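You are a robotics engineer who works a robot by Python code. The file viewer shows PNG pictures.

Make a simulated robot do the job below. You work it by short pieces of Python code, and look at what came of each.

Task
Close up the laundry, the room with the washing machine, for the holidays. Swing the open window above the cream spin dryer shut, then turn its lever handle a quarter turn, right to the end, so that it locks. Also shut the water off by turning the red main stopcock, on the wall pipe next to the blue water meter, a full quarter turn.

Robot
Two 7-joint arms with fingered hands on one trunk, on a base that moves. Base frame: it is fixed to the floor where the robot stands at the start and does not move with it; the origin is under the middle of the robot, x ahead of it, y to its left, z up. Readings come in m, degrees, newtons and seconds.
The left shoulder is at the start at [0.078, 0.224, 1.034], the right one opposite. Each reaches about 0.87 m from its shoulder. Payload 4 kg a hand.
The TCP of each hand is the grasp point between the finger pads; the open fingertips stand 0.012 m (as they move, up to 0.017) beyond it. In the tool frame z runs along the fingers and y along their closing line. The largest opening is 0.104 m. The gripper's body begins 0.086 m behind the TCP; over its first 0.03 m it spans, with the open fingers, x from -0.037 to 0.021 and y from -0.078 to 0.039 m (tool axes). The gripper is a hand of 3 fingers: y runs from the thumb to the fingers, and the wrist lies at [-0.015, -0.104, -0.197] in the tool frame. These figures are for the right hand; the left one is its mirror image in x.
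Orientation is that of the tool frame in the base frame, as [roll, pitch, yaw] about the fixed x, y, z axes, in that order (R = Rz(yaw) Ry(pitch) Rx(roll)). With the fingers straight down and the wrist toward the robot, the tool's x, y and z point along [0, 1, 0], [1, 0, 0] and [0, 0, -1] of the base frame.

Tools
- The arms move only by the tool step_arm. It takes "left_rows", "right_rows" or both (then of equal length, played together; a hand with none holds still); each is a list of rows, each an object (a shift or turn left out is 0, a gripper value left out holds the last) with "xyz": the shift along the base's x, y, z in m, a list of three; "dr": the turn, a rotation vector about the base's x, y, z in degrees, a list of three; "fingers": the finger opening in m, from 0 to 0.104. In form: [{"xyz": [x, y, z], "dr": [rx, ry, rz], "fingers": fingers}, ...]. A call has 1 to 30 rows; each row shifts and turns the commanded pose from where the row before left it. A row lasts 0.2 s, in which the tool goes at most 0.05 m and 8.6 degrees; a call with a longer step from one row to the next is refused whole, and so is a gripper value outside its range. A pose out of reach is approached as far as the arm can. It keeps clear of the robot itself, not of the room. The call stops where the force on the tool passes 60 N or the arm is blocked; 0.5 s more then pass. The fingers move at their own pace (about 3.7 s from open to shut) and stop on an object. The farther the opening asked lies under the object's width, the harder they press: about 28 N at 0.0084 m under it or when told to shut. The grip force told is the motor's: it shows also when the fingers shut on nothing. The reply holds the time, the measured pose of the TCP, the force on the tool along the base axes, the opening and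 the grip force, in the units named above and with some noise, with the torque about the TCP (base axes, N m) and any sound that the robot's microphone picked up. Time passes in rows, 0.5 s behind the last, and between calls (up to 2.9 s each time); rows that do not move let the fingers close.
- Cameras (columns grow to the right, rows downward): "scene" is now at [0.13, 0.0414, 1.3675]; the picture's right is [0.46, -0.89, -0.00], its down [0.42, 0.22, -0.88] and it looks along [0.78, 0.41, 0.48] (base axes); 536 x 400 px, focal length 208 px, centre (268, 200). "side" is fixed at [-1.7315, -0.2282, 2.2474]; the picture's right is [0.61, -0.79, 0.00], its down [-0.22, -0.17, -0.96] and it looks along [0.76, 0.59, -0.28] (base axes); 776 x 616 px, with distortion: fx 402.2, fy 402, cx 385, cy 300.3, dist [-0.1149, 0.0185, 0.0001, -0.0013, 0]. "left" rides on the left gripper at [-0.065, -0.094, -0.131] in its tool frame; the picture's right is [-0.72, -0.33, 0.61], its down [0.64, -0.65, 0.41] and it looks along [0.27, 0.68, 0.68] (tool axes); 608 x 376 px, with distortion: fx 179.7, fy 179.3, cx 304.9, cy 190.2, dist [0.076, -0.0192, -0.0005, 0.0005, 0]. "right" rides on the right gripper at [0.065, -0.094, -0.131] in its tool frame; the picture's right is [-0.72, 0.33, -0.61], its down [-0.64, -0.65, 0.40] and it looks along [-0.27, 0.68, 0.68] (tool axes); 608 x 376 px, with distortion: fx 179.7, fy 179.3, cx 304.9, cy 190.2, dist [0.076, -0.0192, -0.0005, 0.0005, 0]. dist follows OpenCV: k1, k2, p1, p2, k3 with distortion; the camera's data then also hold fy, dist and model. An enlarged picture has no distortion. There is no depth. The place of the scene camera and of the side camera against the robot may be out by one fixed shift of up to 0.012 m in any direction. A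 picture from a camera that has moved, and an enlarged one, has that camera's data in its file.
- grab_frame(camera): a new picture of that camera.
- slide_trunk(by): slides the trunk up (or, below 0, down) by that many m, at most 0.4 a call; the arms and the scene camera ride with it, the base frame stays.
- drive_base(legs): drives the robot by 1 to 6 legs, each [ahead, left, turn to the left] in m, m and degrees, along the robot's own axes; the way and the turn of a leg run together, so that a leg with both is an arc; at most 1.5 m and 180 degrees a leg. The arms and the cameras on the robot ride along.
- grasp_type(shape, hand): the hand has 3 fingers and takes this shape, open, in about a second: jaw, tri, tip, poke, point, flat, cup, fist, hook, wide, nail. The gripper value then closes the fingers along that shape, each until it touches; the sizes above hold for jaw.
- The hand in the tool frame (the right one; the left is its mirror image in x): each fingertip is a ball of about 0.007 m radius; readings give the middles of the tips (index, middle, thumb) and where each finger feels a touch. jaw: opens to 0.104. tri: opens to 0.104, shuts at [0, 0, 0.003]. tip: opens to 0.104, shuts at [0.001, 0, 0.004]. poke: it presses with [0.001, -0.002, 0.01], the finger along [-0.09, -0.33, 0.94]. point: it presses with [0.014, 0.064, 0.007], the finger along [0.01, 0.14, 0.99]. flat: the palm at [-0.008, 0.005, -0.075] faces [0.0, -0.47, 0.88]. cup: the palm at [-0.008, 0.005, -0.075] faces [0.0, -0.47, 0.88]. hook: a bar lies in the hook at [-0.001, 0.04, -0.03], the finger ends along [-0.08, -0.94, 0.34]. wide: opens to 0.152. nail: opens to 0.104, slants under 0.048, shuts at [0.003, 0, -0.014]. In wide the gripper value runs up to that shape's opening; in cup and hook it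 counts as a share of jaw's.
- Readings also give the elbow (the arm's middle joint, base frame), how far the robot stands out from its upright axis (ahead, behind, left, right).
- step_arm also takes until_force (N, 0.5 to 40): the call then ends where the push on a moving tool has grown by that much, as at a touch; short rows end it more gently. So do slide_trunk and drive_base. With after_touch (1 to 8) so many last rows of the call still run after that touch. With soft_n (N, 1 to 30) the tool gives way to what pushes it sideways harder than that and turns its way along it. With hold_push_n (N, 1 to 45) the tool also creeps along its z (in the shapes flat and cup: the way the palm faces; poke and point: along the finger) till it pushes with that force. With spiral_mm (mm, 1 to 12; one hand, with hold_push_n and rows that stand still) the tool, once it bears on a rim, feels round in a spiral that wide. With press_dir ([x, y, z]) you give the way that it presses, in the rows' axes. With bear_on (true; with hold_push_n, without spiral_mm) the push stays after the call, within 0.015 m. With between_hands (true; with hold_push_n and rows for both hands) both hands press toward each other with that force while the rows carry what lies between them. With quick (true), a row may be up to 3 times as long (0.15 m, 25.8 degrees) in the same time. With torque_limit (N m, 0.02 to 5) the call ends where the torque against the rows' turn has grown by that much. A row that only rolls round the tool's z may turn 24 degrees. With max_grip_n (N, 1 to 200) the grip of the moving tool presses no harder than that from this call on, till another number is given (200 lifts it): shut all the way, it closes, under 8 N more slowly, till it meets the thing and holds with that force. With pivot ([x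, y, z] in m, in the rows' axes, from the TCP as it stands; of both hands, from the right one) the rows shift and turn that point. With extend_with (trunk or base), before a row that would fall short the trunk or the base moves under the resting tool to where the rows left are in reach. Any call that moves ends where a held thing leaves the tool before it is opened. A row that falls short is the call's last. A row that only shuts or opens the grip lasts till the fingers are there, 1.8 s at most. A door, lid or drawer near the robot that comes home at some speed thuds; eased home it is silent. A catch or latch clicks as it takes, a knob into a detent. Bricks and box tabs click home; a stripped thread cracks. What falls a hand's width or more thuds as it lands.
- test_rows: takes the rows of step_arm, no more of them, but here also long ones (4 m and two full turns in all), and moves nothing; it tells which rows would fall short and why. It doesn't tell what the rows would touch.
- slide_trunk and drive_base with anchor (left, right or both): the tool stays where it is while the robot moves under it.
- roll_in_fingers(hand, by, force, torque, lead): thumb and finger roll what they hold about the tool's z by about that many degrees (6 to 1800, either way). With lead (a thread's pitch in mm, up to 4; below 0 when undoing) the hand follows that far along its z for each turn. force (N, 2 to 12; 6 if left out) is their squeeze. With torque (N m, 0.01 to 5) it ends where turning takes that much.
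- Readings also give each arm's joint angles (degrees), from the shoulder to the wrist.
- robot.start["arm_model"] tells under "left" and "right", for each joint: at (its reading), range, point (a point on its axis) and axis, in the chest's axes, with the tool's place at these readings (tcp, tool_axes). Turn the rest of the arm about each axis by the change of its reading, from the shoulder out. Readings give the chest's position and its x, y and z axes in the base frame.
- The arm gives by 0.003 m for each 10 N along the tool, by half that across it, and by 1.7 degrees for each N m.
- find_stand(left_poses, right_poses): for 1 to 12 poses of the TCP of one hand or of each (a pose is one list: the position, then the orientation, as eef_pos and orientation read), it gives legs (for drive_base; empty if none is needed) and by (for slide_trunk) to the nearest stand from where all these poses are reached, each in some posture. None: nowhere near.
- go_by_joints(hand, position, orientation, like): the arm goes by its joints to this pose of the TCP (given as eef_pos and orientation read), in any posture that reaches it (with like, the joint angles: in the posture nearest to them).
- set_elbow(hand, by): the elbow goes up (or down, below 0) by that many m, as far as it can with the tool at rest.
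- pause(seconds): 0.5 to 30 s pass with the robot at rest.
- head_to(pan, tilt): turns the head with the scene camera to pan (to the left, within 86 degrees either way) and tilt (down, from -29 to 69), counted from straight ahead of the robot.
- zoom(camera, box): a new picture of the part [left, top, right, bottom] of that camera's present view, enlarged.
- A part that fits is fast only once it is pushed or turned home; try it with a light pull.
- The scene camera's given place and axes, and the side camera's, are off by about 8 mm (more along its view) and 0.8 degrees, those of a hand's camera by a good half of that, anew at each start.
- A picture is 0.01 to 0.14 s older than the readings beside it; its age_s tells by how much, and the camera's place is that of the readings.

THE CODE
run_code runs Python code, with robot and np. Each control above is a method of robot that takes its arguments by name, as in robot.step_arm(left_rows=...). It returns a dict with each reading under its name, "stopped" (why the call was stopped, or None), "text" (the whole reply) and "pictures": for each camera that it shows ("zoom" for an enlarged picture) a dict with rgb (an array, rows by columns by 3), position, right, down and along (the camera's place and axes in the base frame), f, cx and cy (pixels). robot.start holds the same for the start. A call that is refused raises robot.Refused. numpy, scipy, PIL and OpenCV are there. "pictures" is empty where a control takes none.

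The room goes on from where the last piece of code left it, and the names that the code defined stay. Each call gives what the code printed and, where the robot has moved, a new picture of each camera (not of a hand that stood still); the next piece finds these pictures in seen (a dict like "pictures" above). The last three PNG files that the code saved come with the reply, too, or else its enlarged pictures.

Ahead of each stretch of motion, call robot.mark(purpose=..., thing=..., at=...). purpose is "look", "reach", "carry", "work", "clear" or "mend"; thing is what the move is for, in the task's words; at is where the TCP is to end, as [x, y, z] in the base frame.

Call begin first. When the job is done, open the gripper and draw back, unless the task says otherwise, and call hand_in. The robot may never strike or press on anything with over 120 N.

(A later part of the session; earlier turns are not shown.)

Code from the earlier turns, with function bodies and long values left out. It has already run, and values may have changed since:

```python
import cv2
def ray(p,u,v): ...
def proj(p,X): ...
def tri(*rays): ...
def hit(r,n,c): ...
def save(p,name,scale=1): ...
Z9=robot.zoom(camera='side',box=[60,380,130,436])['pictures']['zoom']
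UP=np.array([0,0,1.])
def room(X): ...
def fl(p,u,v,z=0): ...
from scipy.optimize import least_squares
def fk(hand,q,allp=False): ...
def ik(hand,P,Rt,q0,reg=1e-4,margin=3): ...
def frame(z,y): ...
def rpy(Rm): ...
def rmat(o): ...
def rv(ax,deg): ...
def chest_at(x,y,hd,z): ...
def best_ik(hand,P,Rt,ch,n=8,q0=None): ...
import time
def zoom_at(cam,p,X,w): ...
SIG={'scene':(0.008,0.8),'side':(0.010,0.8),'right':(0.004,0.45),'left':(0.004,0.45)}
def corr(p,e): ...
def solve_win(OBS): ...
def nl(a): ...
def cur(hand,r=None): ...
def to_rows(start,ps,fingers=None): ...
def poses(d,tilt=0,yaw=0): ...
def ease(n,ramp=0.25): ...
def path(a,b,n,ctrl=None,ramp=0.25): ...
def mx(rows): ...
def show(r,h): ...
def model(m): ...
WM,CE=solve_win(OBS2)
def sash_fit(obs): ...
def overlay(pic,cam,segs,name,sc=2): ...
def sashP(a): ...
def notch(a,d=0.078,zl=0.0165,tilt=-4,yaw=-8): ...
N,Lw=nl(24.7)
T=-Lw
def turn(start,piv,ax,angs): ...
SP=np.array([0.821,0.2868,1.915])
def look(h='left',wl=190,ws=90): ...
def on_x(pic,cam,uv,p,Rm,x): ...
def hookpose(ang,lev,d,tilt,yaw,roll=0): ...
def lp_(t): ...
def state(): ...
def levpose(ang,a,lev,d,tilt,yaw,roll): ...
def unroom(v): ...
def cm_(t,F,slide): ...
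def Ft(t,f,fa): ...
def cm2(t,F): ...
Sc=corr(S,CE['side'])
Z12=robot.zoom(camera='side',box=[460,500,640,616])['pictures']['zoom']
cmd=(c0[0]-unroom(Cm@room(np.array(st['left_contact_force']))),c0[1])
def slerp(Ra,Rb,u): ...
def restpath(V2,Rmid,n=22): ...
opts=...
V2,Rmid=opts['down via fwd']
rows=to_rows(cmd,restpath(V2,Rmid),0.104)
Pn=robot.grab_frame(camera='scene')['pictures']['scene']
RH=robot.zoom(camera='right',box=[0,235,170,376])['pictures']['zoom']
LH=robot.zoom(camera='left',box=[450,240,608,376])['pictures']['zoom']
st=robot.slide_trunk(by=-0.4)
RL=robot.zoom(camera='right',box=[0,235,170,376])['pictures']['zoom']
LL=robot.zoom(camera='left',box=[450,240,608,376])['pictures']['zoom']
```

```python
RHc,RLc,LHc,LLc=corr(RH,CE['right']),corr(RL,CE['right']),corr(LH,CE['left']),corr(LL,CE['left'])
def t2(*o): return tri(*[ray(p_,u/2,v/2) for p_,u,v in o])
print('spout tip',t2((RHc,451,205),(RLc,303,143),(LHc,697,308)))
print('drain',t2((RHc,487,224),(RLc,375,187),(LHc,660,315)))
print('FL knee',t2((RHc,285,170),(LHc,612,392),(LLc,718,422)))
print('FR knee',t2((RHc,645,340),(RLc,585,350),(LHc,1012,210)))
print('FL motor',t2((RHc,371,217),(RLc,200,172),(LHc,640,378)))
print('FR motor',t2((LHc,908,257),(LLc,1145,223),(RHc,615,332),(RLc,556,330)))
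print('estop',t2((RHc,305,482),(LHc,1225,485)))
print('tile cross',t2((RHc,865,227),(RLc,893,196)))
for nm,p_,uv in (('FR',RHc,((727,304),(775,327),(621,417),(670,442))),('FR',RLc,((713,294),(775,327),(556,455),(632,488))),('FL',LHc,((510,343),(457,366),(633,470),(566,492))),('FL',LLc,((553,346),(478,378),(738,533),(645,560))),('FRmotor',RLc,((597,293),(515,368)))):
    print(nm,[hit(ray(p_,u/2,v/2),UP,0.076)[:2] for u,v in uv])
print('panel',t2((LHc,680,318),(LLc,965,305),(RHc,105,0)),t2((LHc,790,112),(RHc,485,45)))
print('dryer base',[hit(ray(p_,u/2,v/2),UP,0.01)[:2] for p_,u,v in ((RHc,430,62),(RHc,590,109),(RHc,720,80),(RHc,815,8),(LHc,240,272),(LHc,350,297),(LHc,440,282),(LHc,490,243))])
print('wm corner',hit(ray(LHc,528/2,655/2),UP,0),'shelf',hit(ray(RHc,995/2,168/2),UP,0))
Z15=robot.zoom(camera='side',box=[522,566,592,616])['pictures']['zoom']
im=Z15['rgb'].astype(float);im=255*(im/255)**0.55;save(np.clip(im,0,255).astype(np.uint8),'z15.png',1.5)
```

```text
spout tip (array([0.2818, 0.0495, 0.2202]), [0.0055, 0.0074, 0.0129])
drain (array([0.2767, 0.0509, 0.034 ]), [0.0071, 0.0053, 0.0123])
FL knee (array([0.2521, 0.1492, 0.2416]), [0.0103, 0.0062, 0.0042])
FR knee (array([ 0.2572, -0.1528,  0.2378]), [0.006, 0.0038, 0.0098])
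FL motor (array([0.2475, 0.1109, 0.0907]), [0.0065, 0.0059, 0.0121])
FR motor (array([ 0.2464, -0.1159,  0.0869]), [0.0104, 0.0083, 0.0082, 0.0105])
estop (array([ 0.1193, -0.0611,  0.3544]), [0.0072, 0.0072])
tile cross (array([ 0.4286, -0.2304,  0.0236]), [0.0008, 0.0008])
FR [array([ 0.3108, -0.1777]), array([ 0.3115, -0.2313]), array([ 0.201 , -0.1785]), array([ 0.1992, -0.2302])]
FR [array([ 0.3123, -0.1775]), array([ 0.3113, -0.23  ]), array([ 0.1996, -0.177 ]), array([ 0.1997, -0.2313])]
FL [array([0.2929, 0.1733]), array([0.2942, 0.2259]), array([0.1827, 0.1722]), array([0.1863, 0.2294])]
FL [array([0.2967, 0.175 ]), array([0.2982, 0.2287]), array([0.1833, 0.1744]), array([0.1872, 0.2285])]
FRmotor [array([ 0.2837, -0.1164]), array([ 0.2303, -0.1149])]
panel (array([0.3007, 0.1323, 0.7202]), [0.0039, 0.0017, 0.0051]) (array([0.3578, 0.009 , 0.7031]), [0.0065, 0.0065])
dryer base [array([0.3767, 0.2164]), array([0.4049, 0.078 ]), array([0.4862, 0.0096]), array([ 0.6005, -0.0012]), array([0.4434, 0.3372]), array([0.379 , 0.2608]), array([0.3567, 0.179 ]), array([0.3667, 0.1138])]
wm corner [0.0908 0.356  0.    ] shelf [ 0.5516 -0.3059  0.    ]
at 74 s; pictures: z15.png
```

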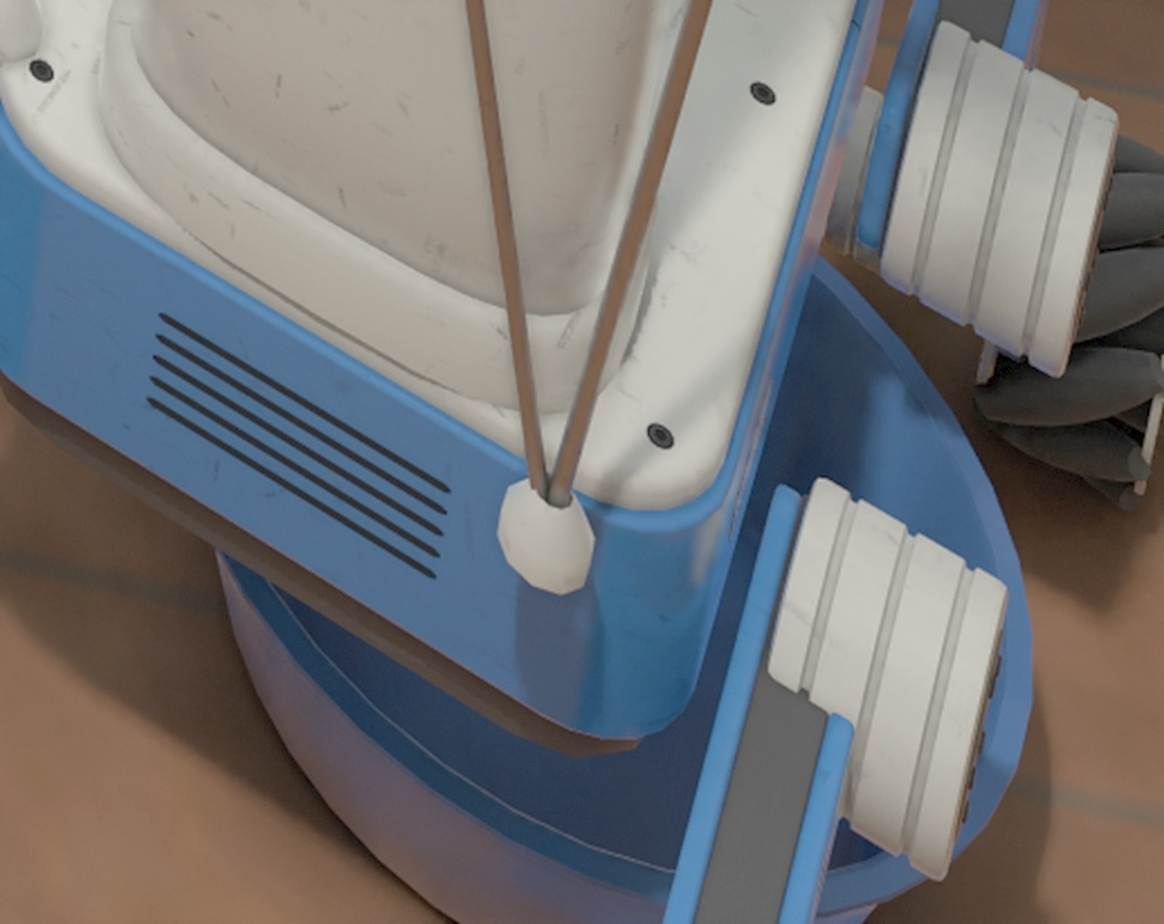

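```python
bn=['bx','by','br','bz','xw','rw','ym','yi','yo','kx','ky','kz','sx','sy','sz','dx','dy','tx','ty','cx','cy','cr','wx','wy','fx','fy']
b0=[0,-0.07,0.15,0.11,0.245,0.058,0.115,0.177,0.231,0.25,0.15,0.23,0.28,0.05,0.2,0.277,0.05,0.43,-0.23,0.55,0.17,0.19,0.1,0.36,0.55,-0.31]
RC=np.array([0.0054,-0.0003,0])
def fb(x):
    m=dict(zip(bn,x));E={c:x[len(bn)+6*i:len(bn)+6*i+6] for i,c in enumerate(['side','right','left'])}
    cR=lambda p_:corr(p_,E['right']);cL=lambda p_:corr(p_,E['left']);cS=lambda p_:corr(p_,E['side'])
    rh,rl,lh,ll,z15,z12=cR(RH),cR(RL),cL(LH),cL(LL),cS(Z15),cS(Z12)
    res=[]
    def pt(X,sg,*o):
        for p_,u,v,k in o: res.extend((proj(p_,np.array(X))*k-[u,v])/sg)
    pt([m['sx'],m['sy'],m['sz']],5,(rh,451,205,2),(rl,303,143,2),(lh,697,308,2))
    pt([m['dx'],m['dy'],0.002],4,(rh,487,224,2),(rl,375,187,2),(lh,660,315,2))
    pt([m['tx'],m['ty'],0],2,(rh,865,227,2),(rl,893,196,2),(lh,795,25,2))
    pt(RC+[m['kx'],m['ky'],m['kz']],5,(rh,285,170,2),(lh,612,392,2),(ll,718,422,2))
    pt(RC+[m['kx'],-m['ky'],m['kz']],5,(rh,645,340,2),(rl,585,350,2),(lh,1012,210,2),(z12,523,284,1))
    pt(RC+[m['xw'],m['ym'],m['rw']],4,(rh,371,217,2),(rl,200,172,2))
    pt(RC+[m['xw'],-m['ym'],m['rw']],4,(lh,908,257,2),(ll,1145,223,2),(rh,615,332,2),(rl,556,330,2))
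    pt(RC+[-m['xw'],(m['yi']+m['yo'])/2,m['rw']],4,(z12,137,497,1))
    for sx,yy,o in ((1,-m['yi'],((rh,727,304,2),(rl,713,294,2))),(1,-m['yo'],((rh,775,327,2),(rl,775,327,2))),(-1,-m['yi'],((rh,621,417,2),(rl,556,455,2))),(-1,-m['yo'],((rh,670,442,2),(rl,632,488,2))),
                    (1,m['yi'],((lh,510,343,2),(ll,553,346,2))),(1,m['yo'],((lh,457,366,2),(ll,478,378,2))),(-1,m['yi'],((lh,633,470,2),(ll,738,533,2))),(-1,m['yo'],((lh,566,492,2),(ll,645,560,2)))):
        pt(RC+[m['xw']+sx*m['rw'],yy,m['rw']],6,*o)
    pt([m['wx'],m['wy'],0],4,(lh,528,655,2),(z12,135,269,1))
    def circ(p_,k,uvs,c,r,z,sg):
        for u,v in uvs: res.append((np.linalg.norm(hit(ray(p_,u/k,v/k),UP,z)[:2]-c)-r)/sg)
    c=np.array([m['bx'],m['by']])
    circ(z15,1.5,((820,260),(880,325),(945,405),(992,485),(1022,575),(1033,680),(1018,765),(985,825),(900,893),(820,915),(660,907),(570,885),(490,850),(400,788),(320,713),(260,632),(220,555)),c,m['br'],m['bz'],0.002)
    circ(rh,2,((515,432),(511,578),(470,635),(420,690),(350,750)),c,m['br'],m['bz'],0.003)
    circ(rl,2,((262,404),(330,420),(398,472),(390,690),(350,752)),c,m['br'],m['bz'],0.003)
    circ(lh,2,((965,382),(1010,368)),c,m['br'],m['bz'],0.004)
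    c=np.array([m['cx'],m['cy']])
    circ(rh,2,((430,62),(590,109),(720,80),(815,8)),c,m['cr'],0.005,0.004);circ(lh,2,((240,272),(350,297),(440,282),(490,243)),c,m['cr'],0.005,0.004)
    for cc in E: res.extend(np.r_[(E[cc]-CE[cc])[:3]/SIG[cc][0],(E[cc]-CE[cc])[3:]/(0.25 if cc=='side' else 0.45)])
    return np.array(res)
rb=least_squares(fb,np.r_[b0,CE['side'],CE['right'],CE['left']],x_scale='jac',loss='soft_l1')
sd=np.sqrt(np.diag(np.linalg.inv(rb.jac.T@rb.jac)))
BM=dict(zip(bn,rb.x));print({k:(round(float(v),3),round(float(d),3)) for k,v,d in zip(bn,rb.x,sd)});print(rb.x[len(bn):].reshape(3,6),rb.cost,len(rb.fun),np.abs(rb.fun).max())
E2={c:rb.x[len(bn)+6*i:len(bn)+6*i+6] for i,c in enumerate(['side','right','left'])}
print('basin foot',[hit(ray(corr(Z15,E2['side']),u/1.5,v/1.5),UP,0)[:2]-[BM['bx'],BM['by']] for u,v in ((275,730),(330,810),(400,882),(450,918))])
```

```text
Traceback (most recent call last):
  File "code43", line 36, in <module>
    sd=np.sqrt(np.diag(np.linalg.inv(rb.jac.T@rb.jac)))
                       ~~~~~~~~~~~~~^^^^^^^^^^^^^^^^^
numpy.linalg.LinAlgError: Singular matrix
at 74 s; pictures: none, as the robot has not moved
```

```python
sd=np.sqrt(np.diag(np.linalg.pinv(rb.jac.T@rb.jac)))
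BM=dict(zip(bn,rb.x));print({k:(round(float(v),3),round(float(d),3)) for k,v,d in zip(bn,rb.x,sd)});print(rb.x[len(bn):].reshape(3,6),rb.cost,len(rb.fun),np.abs(rb.fun).max())
E2={c:rb.x[len(bn)+6*i:len(bn)+6*i+6] for i,c in enumerate(['side','right','left'])}
print('basin foot',[hit(ray(corr(Z15,E2['side']),u/1.5,v/1.5),UP,0)[:2]-[BM['bx'],BM['by']] for u,v in ((275,730),(330,810),(400,882),(450,918))])
RLf=corr(seen['right'],E2['right']) if 'right' in seen else corr(robot.grab_frame(camera='right')['pictures']['right'],E2['right'])
print('right wall',[room(hit(ray(RLf,u,v),UP,0)) for u,v in ((345,275),(350,330),(355,372))])
print('seen floor edge',[hit(ray(RLf,u,v),UP,0)[:2] for u,v in ((80,375),(150,375),(220,375),(290,375))])
print('side floor edge',[hit(ray(Sc,u,615),UP,0)[:2] for u in (100,200,300,400,480,600,700,775)])
print('side floor edge room',[room(hit(ray(Sc,u,615),UP,0))[:2] for u in (100,200,300,400,480,600,700,775)])
```

```text
code44:2: RuntimeWarning: invalid value encountered in sqrt
  sd=np.sqrt(np.diag(np.linalg.pinv(rb.jac.T@rb.jac)))
{'bx': (0.023, 0.003), 'by': (-0.066, 0.002), 'br': (0.152, 0.001), 'bz': (0.092, 0.008), 'xw': (0.248, 0.004), 'rw': (0.056, 0.001), 'ym': (0.117, 0.001), 'yi': (0.179, 0.002), 'yo': (0.234, 0.002), 'kx': (0.255, 0.004), 'ky': (0.152, 0.002), 'kz': (0.21, 0.008), 'sx': (0.288, 0.004), 'sy': (0.052, 0.003), 'sz': (0.196, 0.014), 'dx': (0.282, 0.004), 'dy': (0.054, 0.002), 'tx': (0.43, 0.004), 'ty': (-0.234, 0.002), 'cx': (0.566, 0.006), 'cy': (0.182, 0.003), 'cr': (0.192, 0.004), 'wx': (0.109, 0.005), 'wy': (0.36, 0.004), 'fx': (-152.146, 0.0), 'fy': (4.017, nan)}
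[[ 0.0034  0.0093 -0.0027 -0.3347  0.0136  0.4585]
 [ 0.0027  0.0016  0.0001 -0.1175  0.3616  0.079 ]
 [-0.0002 -0.0032  0.0086  0.0543 -0.4358 -0.254 ]] 15.559631141652968 137 2.229373595405065
basin foot [array([-0.092 ,  0.0724]), array([-0.1076,  0.0481]), array([-0.1168,  0.0208]), array([-0.118 ,  0.0031])]
right wall [array([ 0.3514, -1.7377,  0.    ]), array([-0.0248, -1.7189,  0.    ]), array([-0.2493, -1.7198,  0.    ])]
seen floor edge [array([ 0.0894, -0.2712]), array([ 0.1479, -0.4759]), array([ 0.2204, -0.7496]), array([ 0.3258, -1.1371])]
side floor edge [array([-1.6249,  1.8867]), array([-1.236 ,  1.4677]), array([-0.8716,  1.0456]), array([-0.5308,  0.6139]), array([-0.2725,  0.2578]), array([ 0.0961, -0.3005]), array([ 0.3944, -0.7887]), array([ 0.6229, -1.1588])]
side floor edge room [array([-0.6879,  2.3931]), array([-0.5097,  1.8499]), array([-0.3549,  1.3142]), array([-0.2257,  0.7795]), array([-0.1399,  0.3481]), array([-0.0383, -0.3131]), array([ 0.0287, -0.8813]), array([ 0.0817, -1.313 ])]
at 74 s; pictures: none, as the robot has not moved
```

```python
from scipy.optimize import differential_evolution
def rect(x0,x1,y0,y1,n=5):
    xs=np.linspace(x0,x1,n);ys=np.linspace(y0,y1,n)
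    return np.array([(x,y) for x in xs for y in (y0,y1)]+[(x,y) for y in ys for x in (x0,x1)])
def quad(Pq): return np.vstack([Pq*[a,b] for a in (1,-1) for b in (1,-1)])
LOW=quad(np.vstack([rect(0.190,0.306,0.177,0.236),rect(0.216,0.28,0.115,0.177)]))
MID=np.vstack([quad(np.vstack([rect(0.10,0.282,0.138,0.168,8),rect(0.06,0.16,0.14,0.22)])),rect(-0.2,0.2,-0.13,0.13)])
ALL=np.vstack([LOW,MID])
BAS=np.array([0.023,-0.066]);SPT=np.array([0.288,0.052]);DRY=np.array([0.566,0.182]);N2=N[:2];T2=T[:2]
WMc=np.array([0.109,0.36]);wa,wb=WMc@N2,WMc@T2
def xf(Pq,ps):
    c,s_=np.cos(ps[:,2])[:,None],np.sin(ps[:,2])[:,None]
    return np.stack([ps[:,0:1]+c*Pq[:,0]-s_*Pq[:,1],ps[:,1:2]+s_*Pq[:,0]+c*Pq[:,1]],-1)
def boxd(X,a0,a1,b0,b1):
    a=X@N2;b=X@T2;da=np.maximum(a0-a,a-a1);db=np.maximum(b0-b,b-b1)
    return np.hypot(np.maximum(da,0),np.maximum(db,0))+np.minimum(np.maximum(da,db),0)
def clear(ps):
    lo,mi,al=xf(LOW,ps),xf(MID,ps),xf(ALL,ps)
    t=np.clip((mi-SPT)@N2,0,0.2)
    return np.stack([np.linalg.norm(lo-BAS,axis=-1).min(1)-0.148,np.linalg.norm(mi-SPT-t[...,None]*N2,axis=-1).min(1)-0.015,np.linalg.norm(al-DRY,axis=-1).min(1)-0.195,
      np.minimum(boxd(al,wa,0.9,wb,1.6),boxd(al,wa-0.07,0.9,wb+0.1,1.5)).min(1),boxd(al,0.35,0.9,-1.7,-0.49).min(1)],1)
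def roll_out(p0,legs,n=12,twist=True):
    out=[];x,y,h=p0
    for a,l,t in legs:
        t=np.radians(t);u=np.arange(1,n+1)/n
        if twist and abs(t)>1e-6:
            s_=np.sin(t*u)/t;c_=(1-np.cos(t*u))/t;dx=a*s_-l*c_;dy=a*c_+l*s_
        else: dx,dy=a*u,l*u
        o=np.c_[x+np.cos(h)*dx-np.sin(h)*dy,y+np.sin(h)*dx+np.cos(h)*dy,h+t*u];out.append(o);x,y,h=o[-1]
    return np.vstack(out)
p0=np.array([0.0054,-0.0003,0.0]);print('now',clear(p0[None]))
def rel(ps,X):
    d=X-ps[:2];c,s_=np.cos(ps[2]),np.sin(ps[2]);return np.array([c*d[0]+s_*d[1],-s_*d[0]+c*d[1]])
def cost(x,side):
    ps=roll_out(p0,x.reshape(-1,3),10);c=clear(ps).min(1);b=rel(ps[-1],BAS)
    L_=x.reshape(-1,3)
    return -c.min()-0.1*np.minimum(c,0.07).mean()+max(0,0.41+side*b[1])+0.004*np.hypot(L_[:,0],L_[:,1]).sum()+0.00002*np.abs(L_[:,2]).sum()
t0=time.time()
for side in (1,-1):
    bd=[(-0.15,0.1),(-0.12,0.12),(-20,60)]+[(-0.1,0.1),tuple(sorted((0,0.3*side))),(-25,30)]*2
    r=differential_evolution(cost,bd,args=(side,),maxiter=70,popsize=10,seed=1,tol=1e-5,polish=False)
    L_=r.x.reshape(-1,3);ps=roll_out(p0,L_);print(side,L_,clear(ps).min(0),ps[-1],time.time()-t0)
    if side==1: LEGS=L_
```

```text
now [[0.0564 0.0631 0.0597 0.1404 0.2204]]
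1 [[ -0.0851  -0.0098  44.5352]
 [  0.0385   0.049    6.9179]
 [  0.0373   0.2893 -12.5133]] [0.0239 0.0239 0.0791 0.0254 0.2196] [-0.2571  0.2507  0.6796] 8.560444593429565
-1 [[ -0.0611  -0.0606   6.4244]
 [  0.0554  -0.1845 -19.3464]
 [ -0.0858  -0.2685 -10.152 ]] [0.0239 0.0223 0.0664 0.1444 0.2226] [-0.1719 -0.4791 -0.4027] 17.155397415161133
at 74 s; pictures: none, as the robot has not moved
```

```python
robot.mark(purpose='look',thing='floor on the way to the red main stopcock',at=[float(v) for v in cur('right')[0]])
st=robot.head_to(pan=86,tilt=40)
PL=robot.grab_frame(camera='scene')['pictures']['scene']
im=cv2.resize(PL['rgb'],None,fx=2,fy=2,interpolation=cv2.INTER_CUBIC).copy()
for a in np.arange(-1.5,0.3,0.25):
    for b in np.arange(0,2.8,0.5):
        X=unroom([a,b,0])
        if (X-PL['position'])@PL['along']>0.1:
            u=proj(PL,X)*2;cv2.circle(im,(int(u[0]),int(u[1])),2,(255,255,0),-1);cv2.putText(im,f'{a:.2f},{b:.1f}',(int(u[0]),int(u[1])),0,0.3,(255,255,255),1)
save(im,'pl.png')
```

```text
at 76 s; pictures: scene, side, pl.png
```

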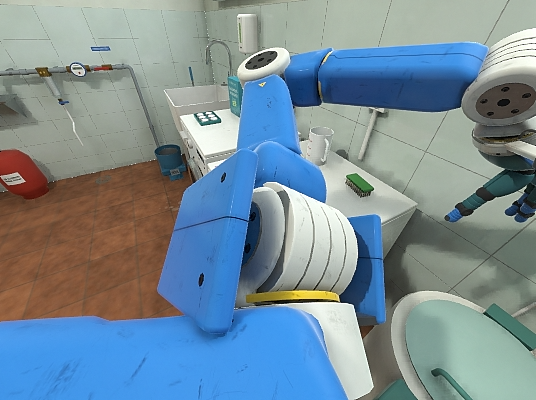

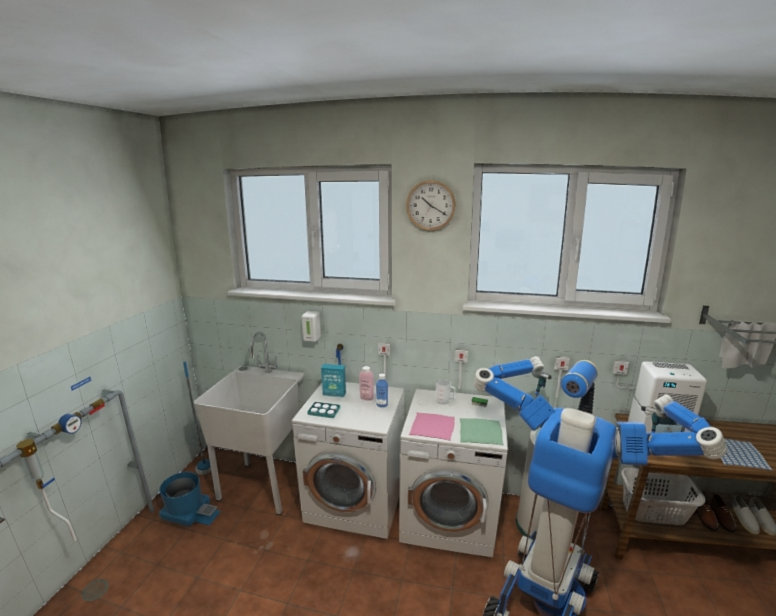

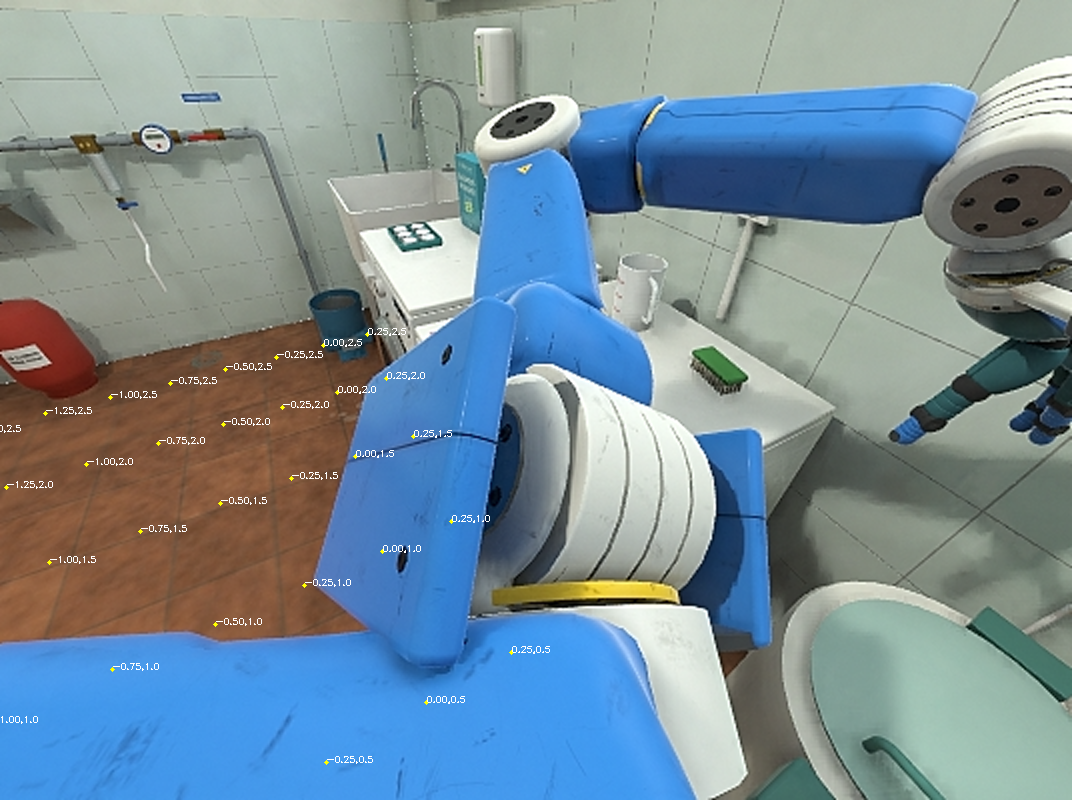

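```python
def cost2(x,p0,both=True):
    L_=x.reshape(-1,3);tot=0
    for tw in ((True,False) if both else (True,)):
        ps=roll_out(p0,L_,10,tw);c=clear(ps).min(1);b=rel(ps[-1],BAS)
        tot=max(tot,1-c.min()-0.15*np.minimum(c,0.06).mean()+max(0,0.41+b[1]))
    return tot+0.004*np.hypot(L_[:,0],L_[:,1]).sum()+0.00003*np.abs(L_[:,2]).sum()
t0=time.time()
for bd in ([(-0.12,0.05),(-0.1,0.05),(0,1e-6),(0,1e-6),(0,1e-6),(10,70),(-0.1,0.1),(0,0.25),(0,1e-6),(-0.15,0.1),(0,0.35),(0,1e-6)],
           [(-0.12,0.05),(-0.1,0.05),(0,25),(-0.08,0.08),(-0.05,0.08),(10,60),(-0.1,0.1),(0,0.25),(-15,15),(-0.15,0.1),(0,0.35),(-10,10)]):
    r=differential_evolution(cost2,bd,args=(p0,),maxiter=90,popsize=8,seed=2,tol=1e-7,polish=False)
    L_=r.x.reshape(-1,3);ps=roll_out(p0,L_);print(L_,clear(ps).reshape(4,-1,5).min(1),clear(roll_out(p0,L_,12,False)).min(0),ps[11::12],time.time()-t0)
Y7=zoom_at('scene',PL,unroom([-0.17,2.65,1.0]),70)
```

```text
[[-0.0532 -0.0812  0.    ]
 [ 0.      0.     69.9499]
 [ 0.0488  0.2301  0.    ]
 [-0.0459  0.125   0.    ]] [[0.028  0.0325 0.064  0.1471 0.2229]
 [0.0242 0.0181 0.0875 0.0837 0.2242]
 [0.0239 0.0879 0.1124 0.1138 0.4124]
 [0.0473 0.2774 0.3073 0.1175 0.63  ]] [0.0239 0.0181 0.064  0.0837 0.2229] [[-0.0478 -0.0815  0.    ]
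 [-0.0478 -0.0815  1.2209]
 [-0.2473  0.0432  1.2209]
 [-0.3804  0.043   1.2209]] 29.408036470413208
[[-0.0422 -0.0716 13.5565]
 [-0.0315  0.062  58.0781]
 [ 0.0327  0.1569 -6.2518]
 [-0.0041  0.1587  4.7866]] [[0.0512 0.0653 0.0667 0.1442 0.2083]
 [0.025  0.0224 0.0987 0.0627 0.2144]
 [0.0252 0.1162 0.1509 0.1286 0.4535]
 [0.0377 0.247  0.2686 0.1234 0.6143]] [0.0241 0.0217 0.0667 0.0593 0.2165] [[-0.028  -0.0762  0.2366]
 [-0.0904 -0.0528  1.2503]
 [-0.2244  0.035   1.1411]
 [-0.3727  0.0913  1.2247]] 57.75002360343933
at 76 s; pictures: 208_zoom.png
```

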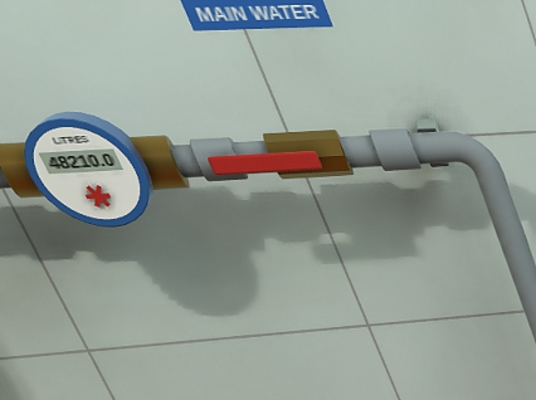

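```python
def leg_to(p,X,hd):
    t=np.radians(hd)-p[2];d=rel(np.array([p[0],p[1],p[2]+t/2]),np.array(X))
    k=1 if abs(t)<1e-6 else (t/2)/np.sin(t/2)
    return [float(d[0]*k),float(d[1]*k),float(np.degrees(t))]
def pose2(): 
    x,y,h=st['robot x, y, heading'];return np.array([x,y,np.radians(h)])
Y7c=corr(Y7,CE['scene']);Z9c=corr(Z9,E2['side'])
for nm,a_,b_ in (('lever tip',(212,165),(340,357)),('lever root',(319,161),(500,267))):
    X,e=tri(ray(Y7c,*a_),ray(Z9c,*b_));print(nm,room(X),e)
CEN=BAS-0.075*N2
l1=leg_to(pose2(),CEN,22);plan=[l1,[0,0,92.7],[0,0.35,0]]
print(l1,clear(roll_out(pose2(),plan,30)).reshape(3,-1,5).min(1),clear(roll_out(pose2(),[l1],30,False)).min(0))
robot.mark(purpose='reach',thing='red main stopcock',at=[float(v) for v in unroom([-0.19,2.63,0.99])])
st=robot.drive_base(legs=[l1]);print(st['stopped'],st['robot x, y, heading'],CEN,st['time'],st.get('heard'))
print(clear(roll_out(pose2(),[[0,0,114.7-st['robot x, y, heading'][2]]],40)).min(0))
Z16=robot.zoom(camera='side',box=[460,500,640,616])['pictures']['zoom']
RA=robot.zoom(camera='right',box=[0,200,240,376])['pictures']['zoom']
```

```text
lever tip [-0.2211  2.6164  1.0001] [0.0001, 0.0001]
lever root [-0.1165  2.6155  0.9983] [0.0001, 0.0001]
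[-0.06854600742307364, -0.08614221260754393, 22.0] [[0.0318 0.0655 0.0642 0.1306 0.2168]
 [0.0217 0.0224 0.0905 0.0963 0.224 ]
 [0.042  0.1516 0.2723 0.1159 0.2368]] [0.0158 0.0655 0.0642 0.1153 0.2192]
None [-0.0513, -0.0963, 21.6] [-0.0451 -0.0973] 78.5 None
[0.0165 0.0271 0.0958 0.0972 0.2275]
at 78 s; pictures: scene, right, left, side, 210_zoom.png, 211_zoom.png
```

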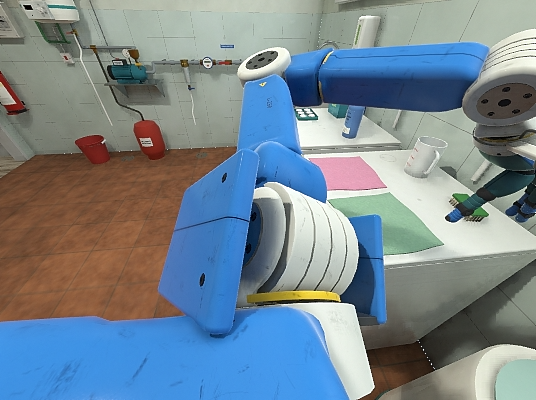

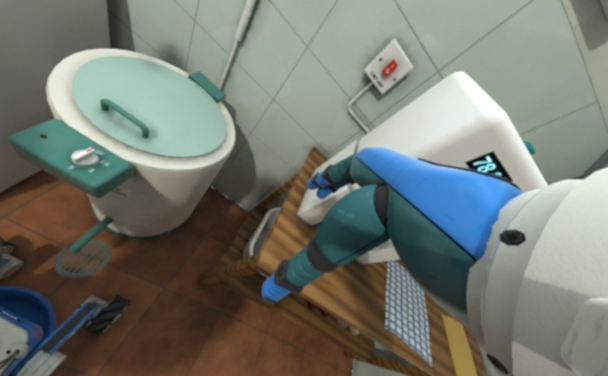

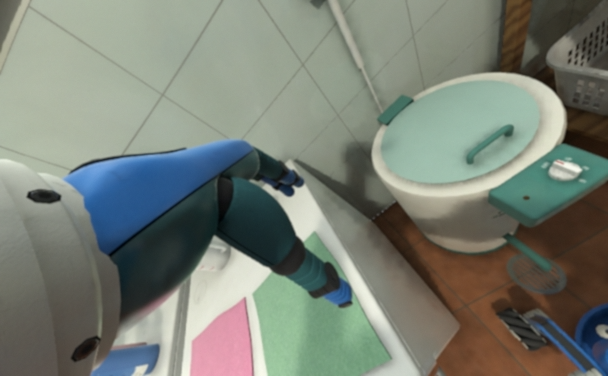

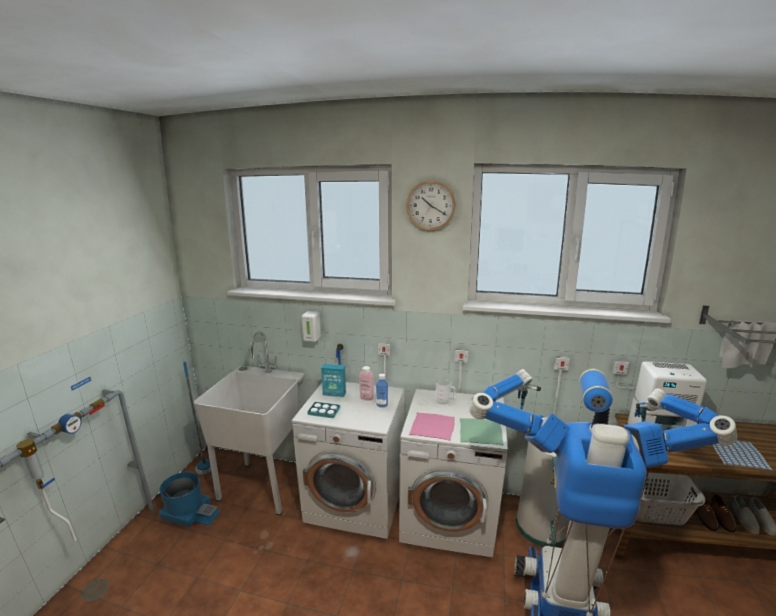

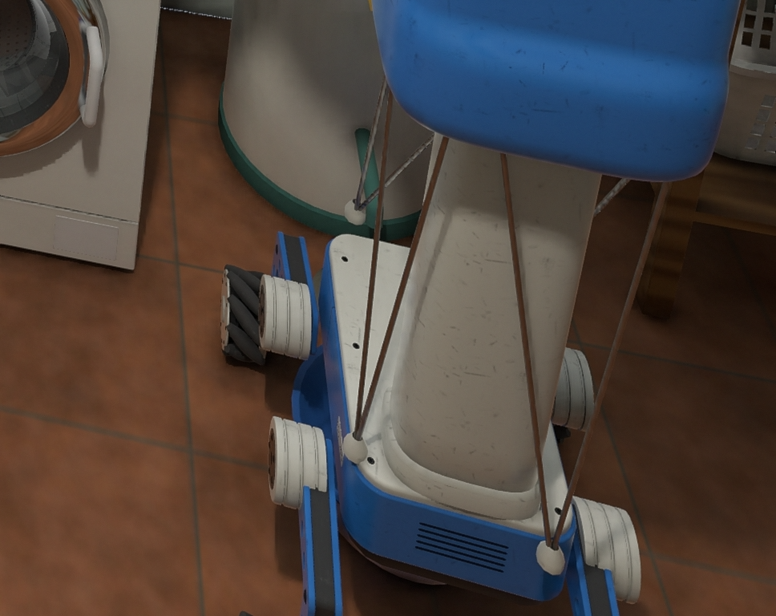

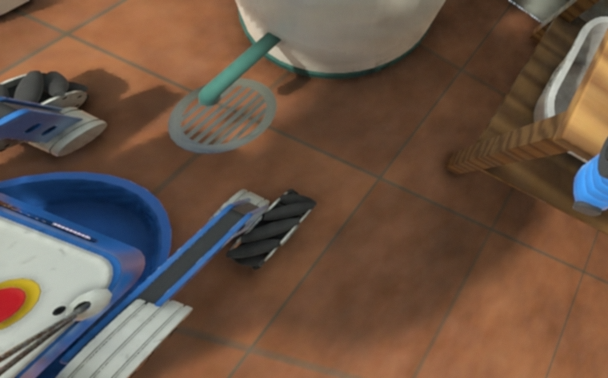

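```python
RAc=corr(RA,E2['right']);c=pose2()[:2]
for u,v in ((0,181),(60,171),(120,176),(155,195),(171,225),(168,255)):
    X=hit(ray(RAc,u,v),UP,0.092)[:2];print(X,'from basin centre',round(np.linalg.norm(X-BAS),4),'from base axis',round(np.linalg.norm(X-c),4))
X,e=tri(ray(RAc,208,97),ray(corr(LH,E2['left']),697/2,154),ray(corr(RH,E2['right']),451/2,205/2),ray(corr(RL,E2['right']),303/2,143/2),ray(corr(seen['left'],E2['left']),553,272));print('spout',X,e,np.linalg.norm(X[:2]-c))
print('spout root',tri(ray(RAc,272,40),ray(corr(Z16,E2['side']),362,133)))
print('motor',[rel(pose2(),hit(ray(RAc,u,v),UP,0.056)[:2]) for u,v in ((106,123),(56,153),(243,189),(215,213))])
print('knee',[rel(pose2(),hit(ray(RAc,u,v),UP,z)[:2]) for u,v,z in ((243,213,0.21),(257,209,0.19),(257,209,0.1))])
```

```text
[0.0713 0.0802] from basin centre 0.1539 from base axis 0.2149
[0.1154 0.0585] from basin centre 0.155 from base axis 0.2275
[0.1572 0.0114] from basin centre 0.1549 from base axis 0.2347
[ 0.1749 -0.0428] from basin centre 0.1537 from base axis 0.2324
[ 0.1717 -0.0999] from basin centre 0.1525 from base axis 0.2231
[ 0.1537 -0.1405] from basin centre 0.1504 from base axis 0.2097
spout [0.2828 0.0533 0.1834] [0.0026, 0.0016, 0.0042, 0.0072, 0.0144] 0.36603168300272737
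spout root (array([0.3903, 0.1014, 0.2131]), [0.0017, 0.0017])
motor [array([0.2819, 0.1131]), array([0.2253, 0.1186]), array([ 0.2814, -0.1192]), array([ 0.2376, -0.1157])]
knee [array([ 0.2597, -0.1616]), array([ 0.2699, -0.1713]), array([ 0.2667, -0.1653])]
at 78 s; pictures: none, as the robot has not moved
```

```python
st=robot.drive_base(legs=[[0,0,114.7-st['robot x, y, heading'][2]]]);print(st['stopped'],st['robot x, y, heading'],st['time'],st.get('heard'))
print('basin in robot frame',rel(pose2(),BAS))
Z17=robot.zoom(camera='side',box=[460,500,640,616])['pictures']['zoom']
RB=robot.zoom(camera='right',box=[0,235,170,376])['pictures']['zoom']
def ring(pic,cam,name,sc=1):
    im=cv2.resize(pic['rgb'],None,fx=sc,fy=sc).copy();pc=corr(pic,E2[cam])
    for t in np.arange(0,6.28,0.15):
        u=proj(pc,np.r_[BAS+0.152*np.array([np.cos(t),np.sin(t)]),0.092])*sc;cv2.circle(im,(int(u[0]),int(u[1])),1,(255,255,0),-1)
    save(im,name)
ring(Z17,'side','a.png');ring(RB,'right','b.png',1.5)
```

```text
None [-0.0511, -0.096, 114.5] 82.7 None
basin in robot frame [-0.0034 -0.0799]
at 83 s; pictures: scene, right, left, side, a.png, b.png
```

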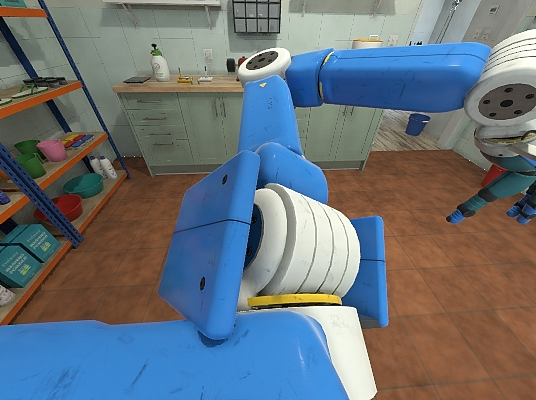

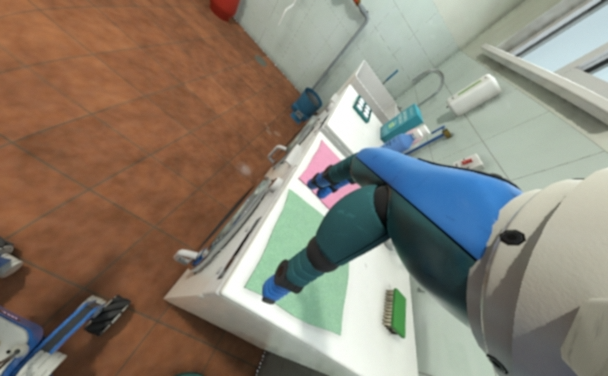

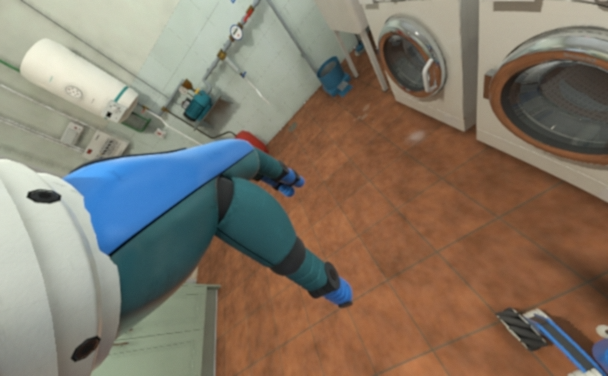

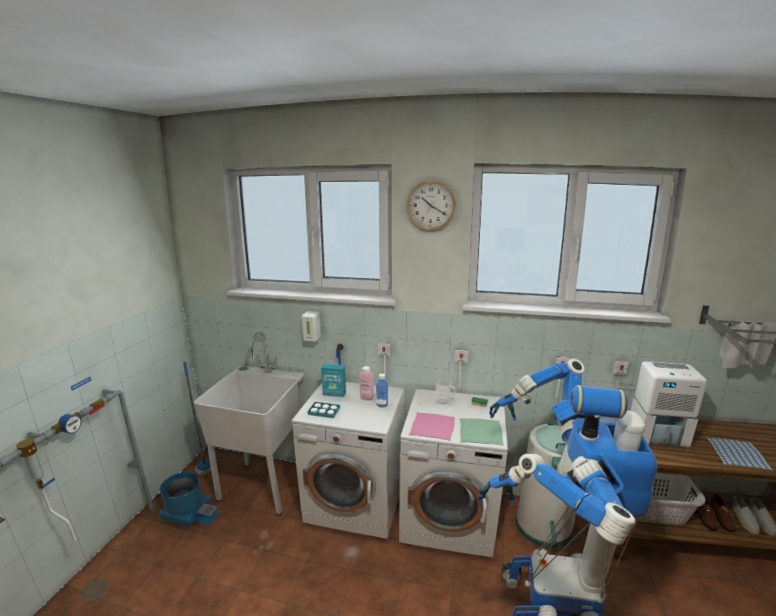

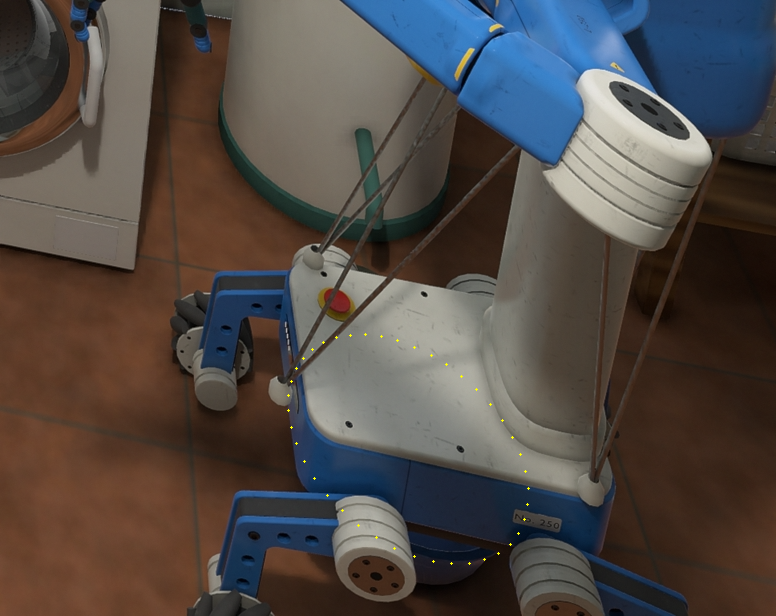

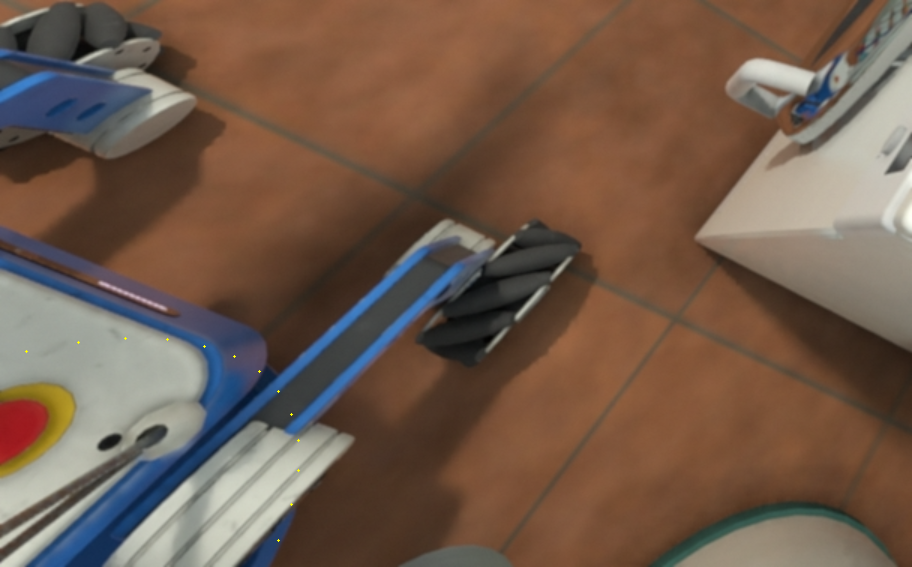

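```python
pz=pose2();Rb=rv(UP,np.degrees(pz[2]));fw,lf=Rb[:,0],Rb[:,1];b3=np.r_[pz[:2],0]
c0=cur('right');cc=np.array(st['chest position'])
for D in (0.68,0.74,0.80):
  for side in (0.30,0.22):
    SPn=b3+D*fw-side*lf+1.0*UP
    Rg=frame(fw,UP);G=(SPn+0.072*lf+0.003*fw,Rg);pre=(G[0]-0.07*fw,Rg)
    ap=path(c0,pre,8,ctrl=pre[0]-0.12*fw)+[G]
    for sg in (1,-1):
        tp=turn(G,SPn,fw,sg*np.arange(10,106,9.5))
        q=np.array(st['right_joint angles']);qs=[];es=[]
        for P_,R_ in path(c0,pre,20,ctrl=pre[0]-0.12*fw)+[G]+tp:
            q,e=ik('right',Rb.T@(P_-cc),Rb.T@R_,q);qs.append(q);es.append(e)
        print(D,side,sg,np.round(qs[20]),np.round(qs[-1]),round(max(es),3),robot.test_rows(right_rows=to_rows(c0,ap+tp))['text'].split('\n')[0][:150])
```

```text
0.68 0.3 1 [ -55.  144.   57.  120. -161.   70.  -59.] [ -63.  144.   52.  112. -155.   74.   44.] 0.256 right hand would fall short: row 1, 2, 3, 4, 5, 6, 7, 8, 9, 10, 11, 12, 13, 14, 15, 16, 17, 18, 19, 20 (row 1: joint 2, 4 at its end (1 is at the shou
0.68 0.3 -1 [ -55.  144.   57.  120. -161.   70.  -59.] [ -63.  144.   45.   92. -161.   -6. -169.] 0.275 right hand would fall short: row 1, 2, 3, 4, 5, 6, 7, 8, 9, 10, 11, 12, 13, 14, 15, 16, 17, 18, 19, 20 (row 1: joint 2, 4 at its end (1 is at the shou
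0.68 0.22 1 [ -60.  144.   67.  122. -161.   69.  -65.] [ -63.  144.   58.  118. -152.   77.   40.] 0.261 right hand would fall short: row 1, 2, 3, 4, 5, 6, 7, 8, 9, 10, 11, 12, 13, 14, 15, 16, 17, 18, 19, 20 (row 1: joint 2, 4 at its end (1 is at the shou
0.68 0.22 -1 [ -60.  144.   67.  122. -161.   69.  -65.] [ -63.  144.   50.  102. -161.    4. -169.] 0.272 right hand would fall short: row 1, 2, 3, 4, 5, 6, 7, 8, 9, 10, 11, 12, 13, 14, 15, 16, 17, 18, 19, 20 (row 1: joint 2, 4 at its end (1 is at the shou
0.74 0.3 1 [ -63.  144.   64.  107. -161.   56.  -67.] [ -63.  144.   52.  105. -153.   64.   40.] 0.267 right hand would fall short: row 2, 3, 4, 5, 6, 7, 8, 9, 10, 11, 12, 13, 14, 15, 16, 17, 18, 19, 20 (row 2: joint 2, 4 at its end (1 is at the shoulde
0.74 0.3 -1 [ -63.  144.   64.  107. -161.   56.  -67.] [ -63.  144.   45.   89. -161.   -9. -169.] 0.28 right hand would fall short: row 2, 3, 4, 5, 6, 7, 8, 9, 10, 11, 12, 13, 14, 15, 16, 17, 18, 19, 20 (row 2: joint 2, 4 at its end (1 is at the shoulde
0.74 0.22 1 [ -63.  144.   68.  112. -161.   57.  -70.] [ -63.  144.   58.  111. -151.   68.   37.] 0.276 right hand would fall short: row 2, 3, 4, 5, 6, 7, 8, 9, 10, 11, 12, 13, 14, 15, 16, 17, 18, 19, 20 (row 2: joint 2, 4 at its end (1 is at the shoulde
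0.74 0.22 -1 [ -63.  144.   68.  112. -161.   57.  -70.] [ -63.  144.   50.   97. -161.   -1. -169.] 0.284 right hand would fall short: row 2, 3, 4, 5, 6, 7, 8, 9, 10, 11, 12, 13, 14, 15, 16, 17, 18, 19, 20 (row 2: joint 2, 4 at its end (1 is at the shoulde
0.8 0.3 1 [ -63.  144.   63.  100. -161.   45.  -69.] [ -63.  144.   52.   99. -152.   56.   36.] 0.282 right hand would fall short: row 4, 5, 6, 7, 8, 9, 10, 11, 12, 13, 14, 15, 16, 17, 18, 19, 20 (row 4: joint 5 at its end (1 is at the shoulder); short
0.8 0.3 -1 [ -63.  144.   63.  100. -161.   45.  -69.] [ -63.  144.   46.   86. -161.  -11. -169.] 0.292 right hand would fall short: row 4, 5, 6, 7, 8, 9, 10, 11, 12, 13, 14, 15, 16, 17, 18, 19, 20 (row 4: joint 5 at its end (1 is at the shoulder); short
0.8 0.22 1 [ -63.  144.   67.  105. -161.   47.  -71.] [ -63.  144.   57.  104. -150.   60.   34.] 0.295 right hand would fall short: row 4, 5, 6, 7, 8, 9, 10, 11, 12, 13, 14, 15, 16, 17, 18, 19, 20 (row 4: joint 5 at its end (1 is at the shoulder); short
0.8 0.22 -1 [ -63.  144.   67.  105. -161.   47.  -71.] [ -63.  144.   50.   93. -161.   -4. -169.] 0.301 right hand would fall short: row 4, 5, 6, 7, 8, 9, 10, 11, 12, 13, 14, 15, 16, 17, 18, 19, 20 (row 4: joint 5 at its end (1 is at the shoulder); short
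at 83 s; pictures: scene, side
```

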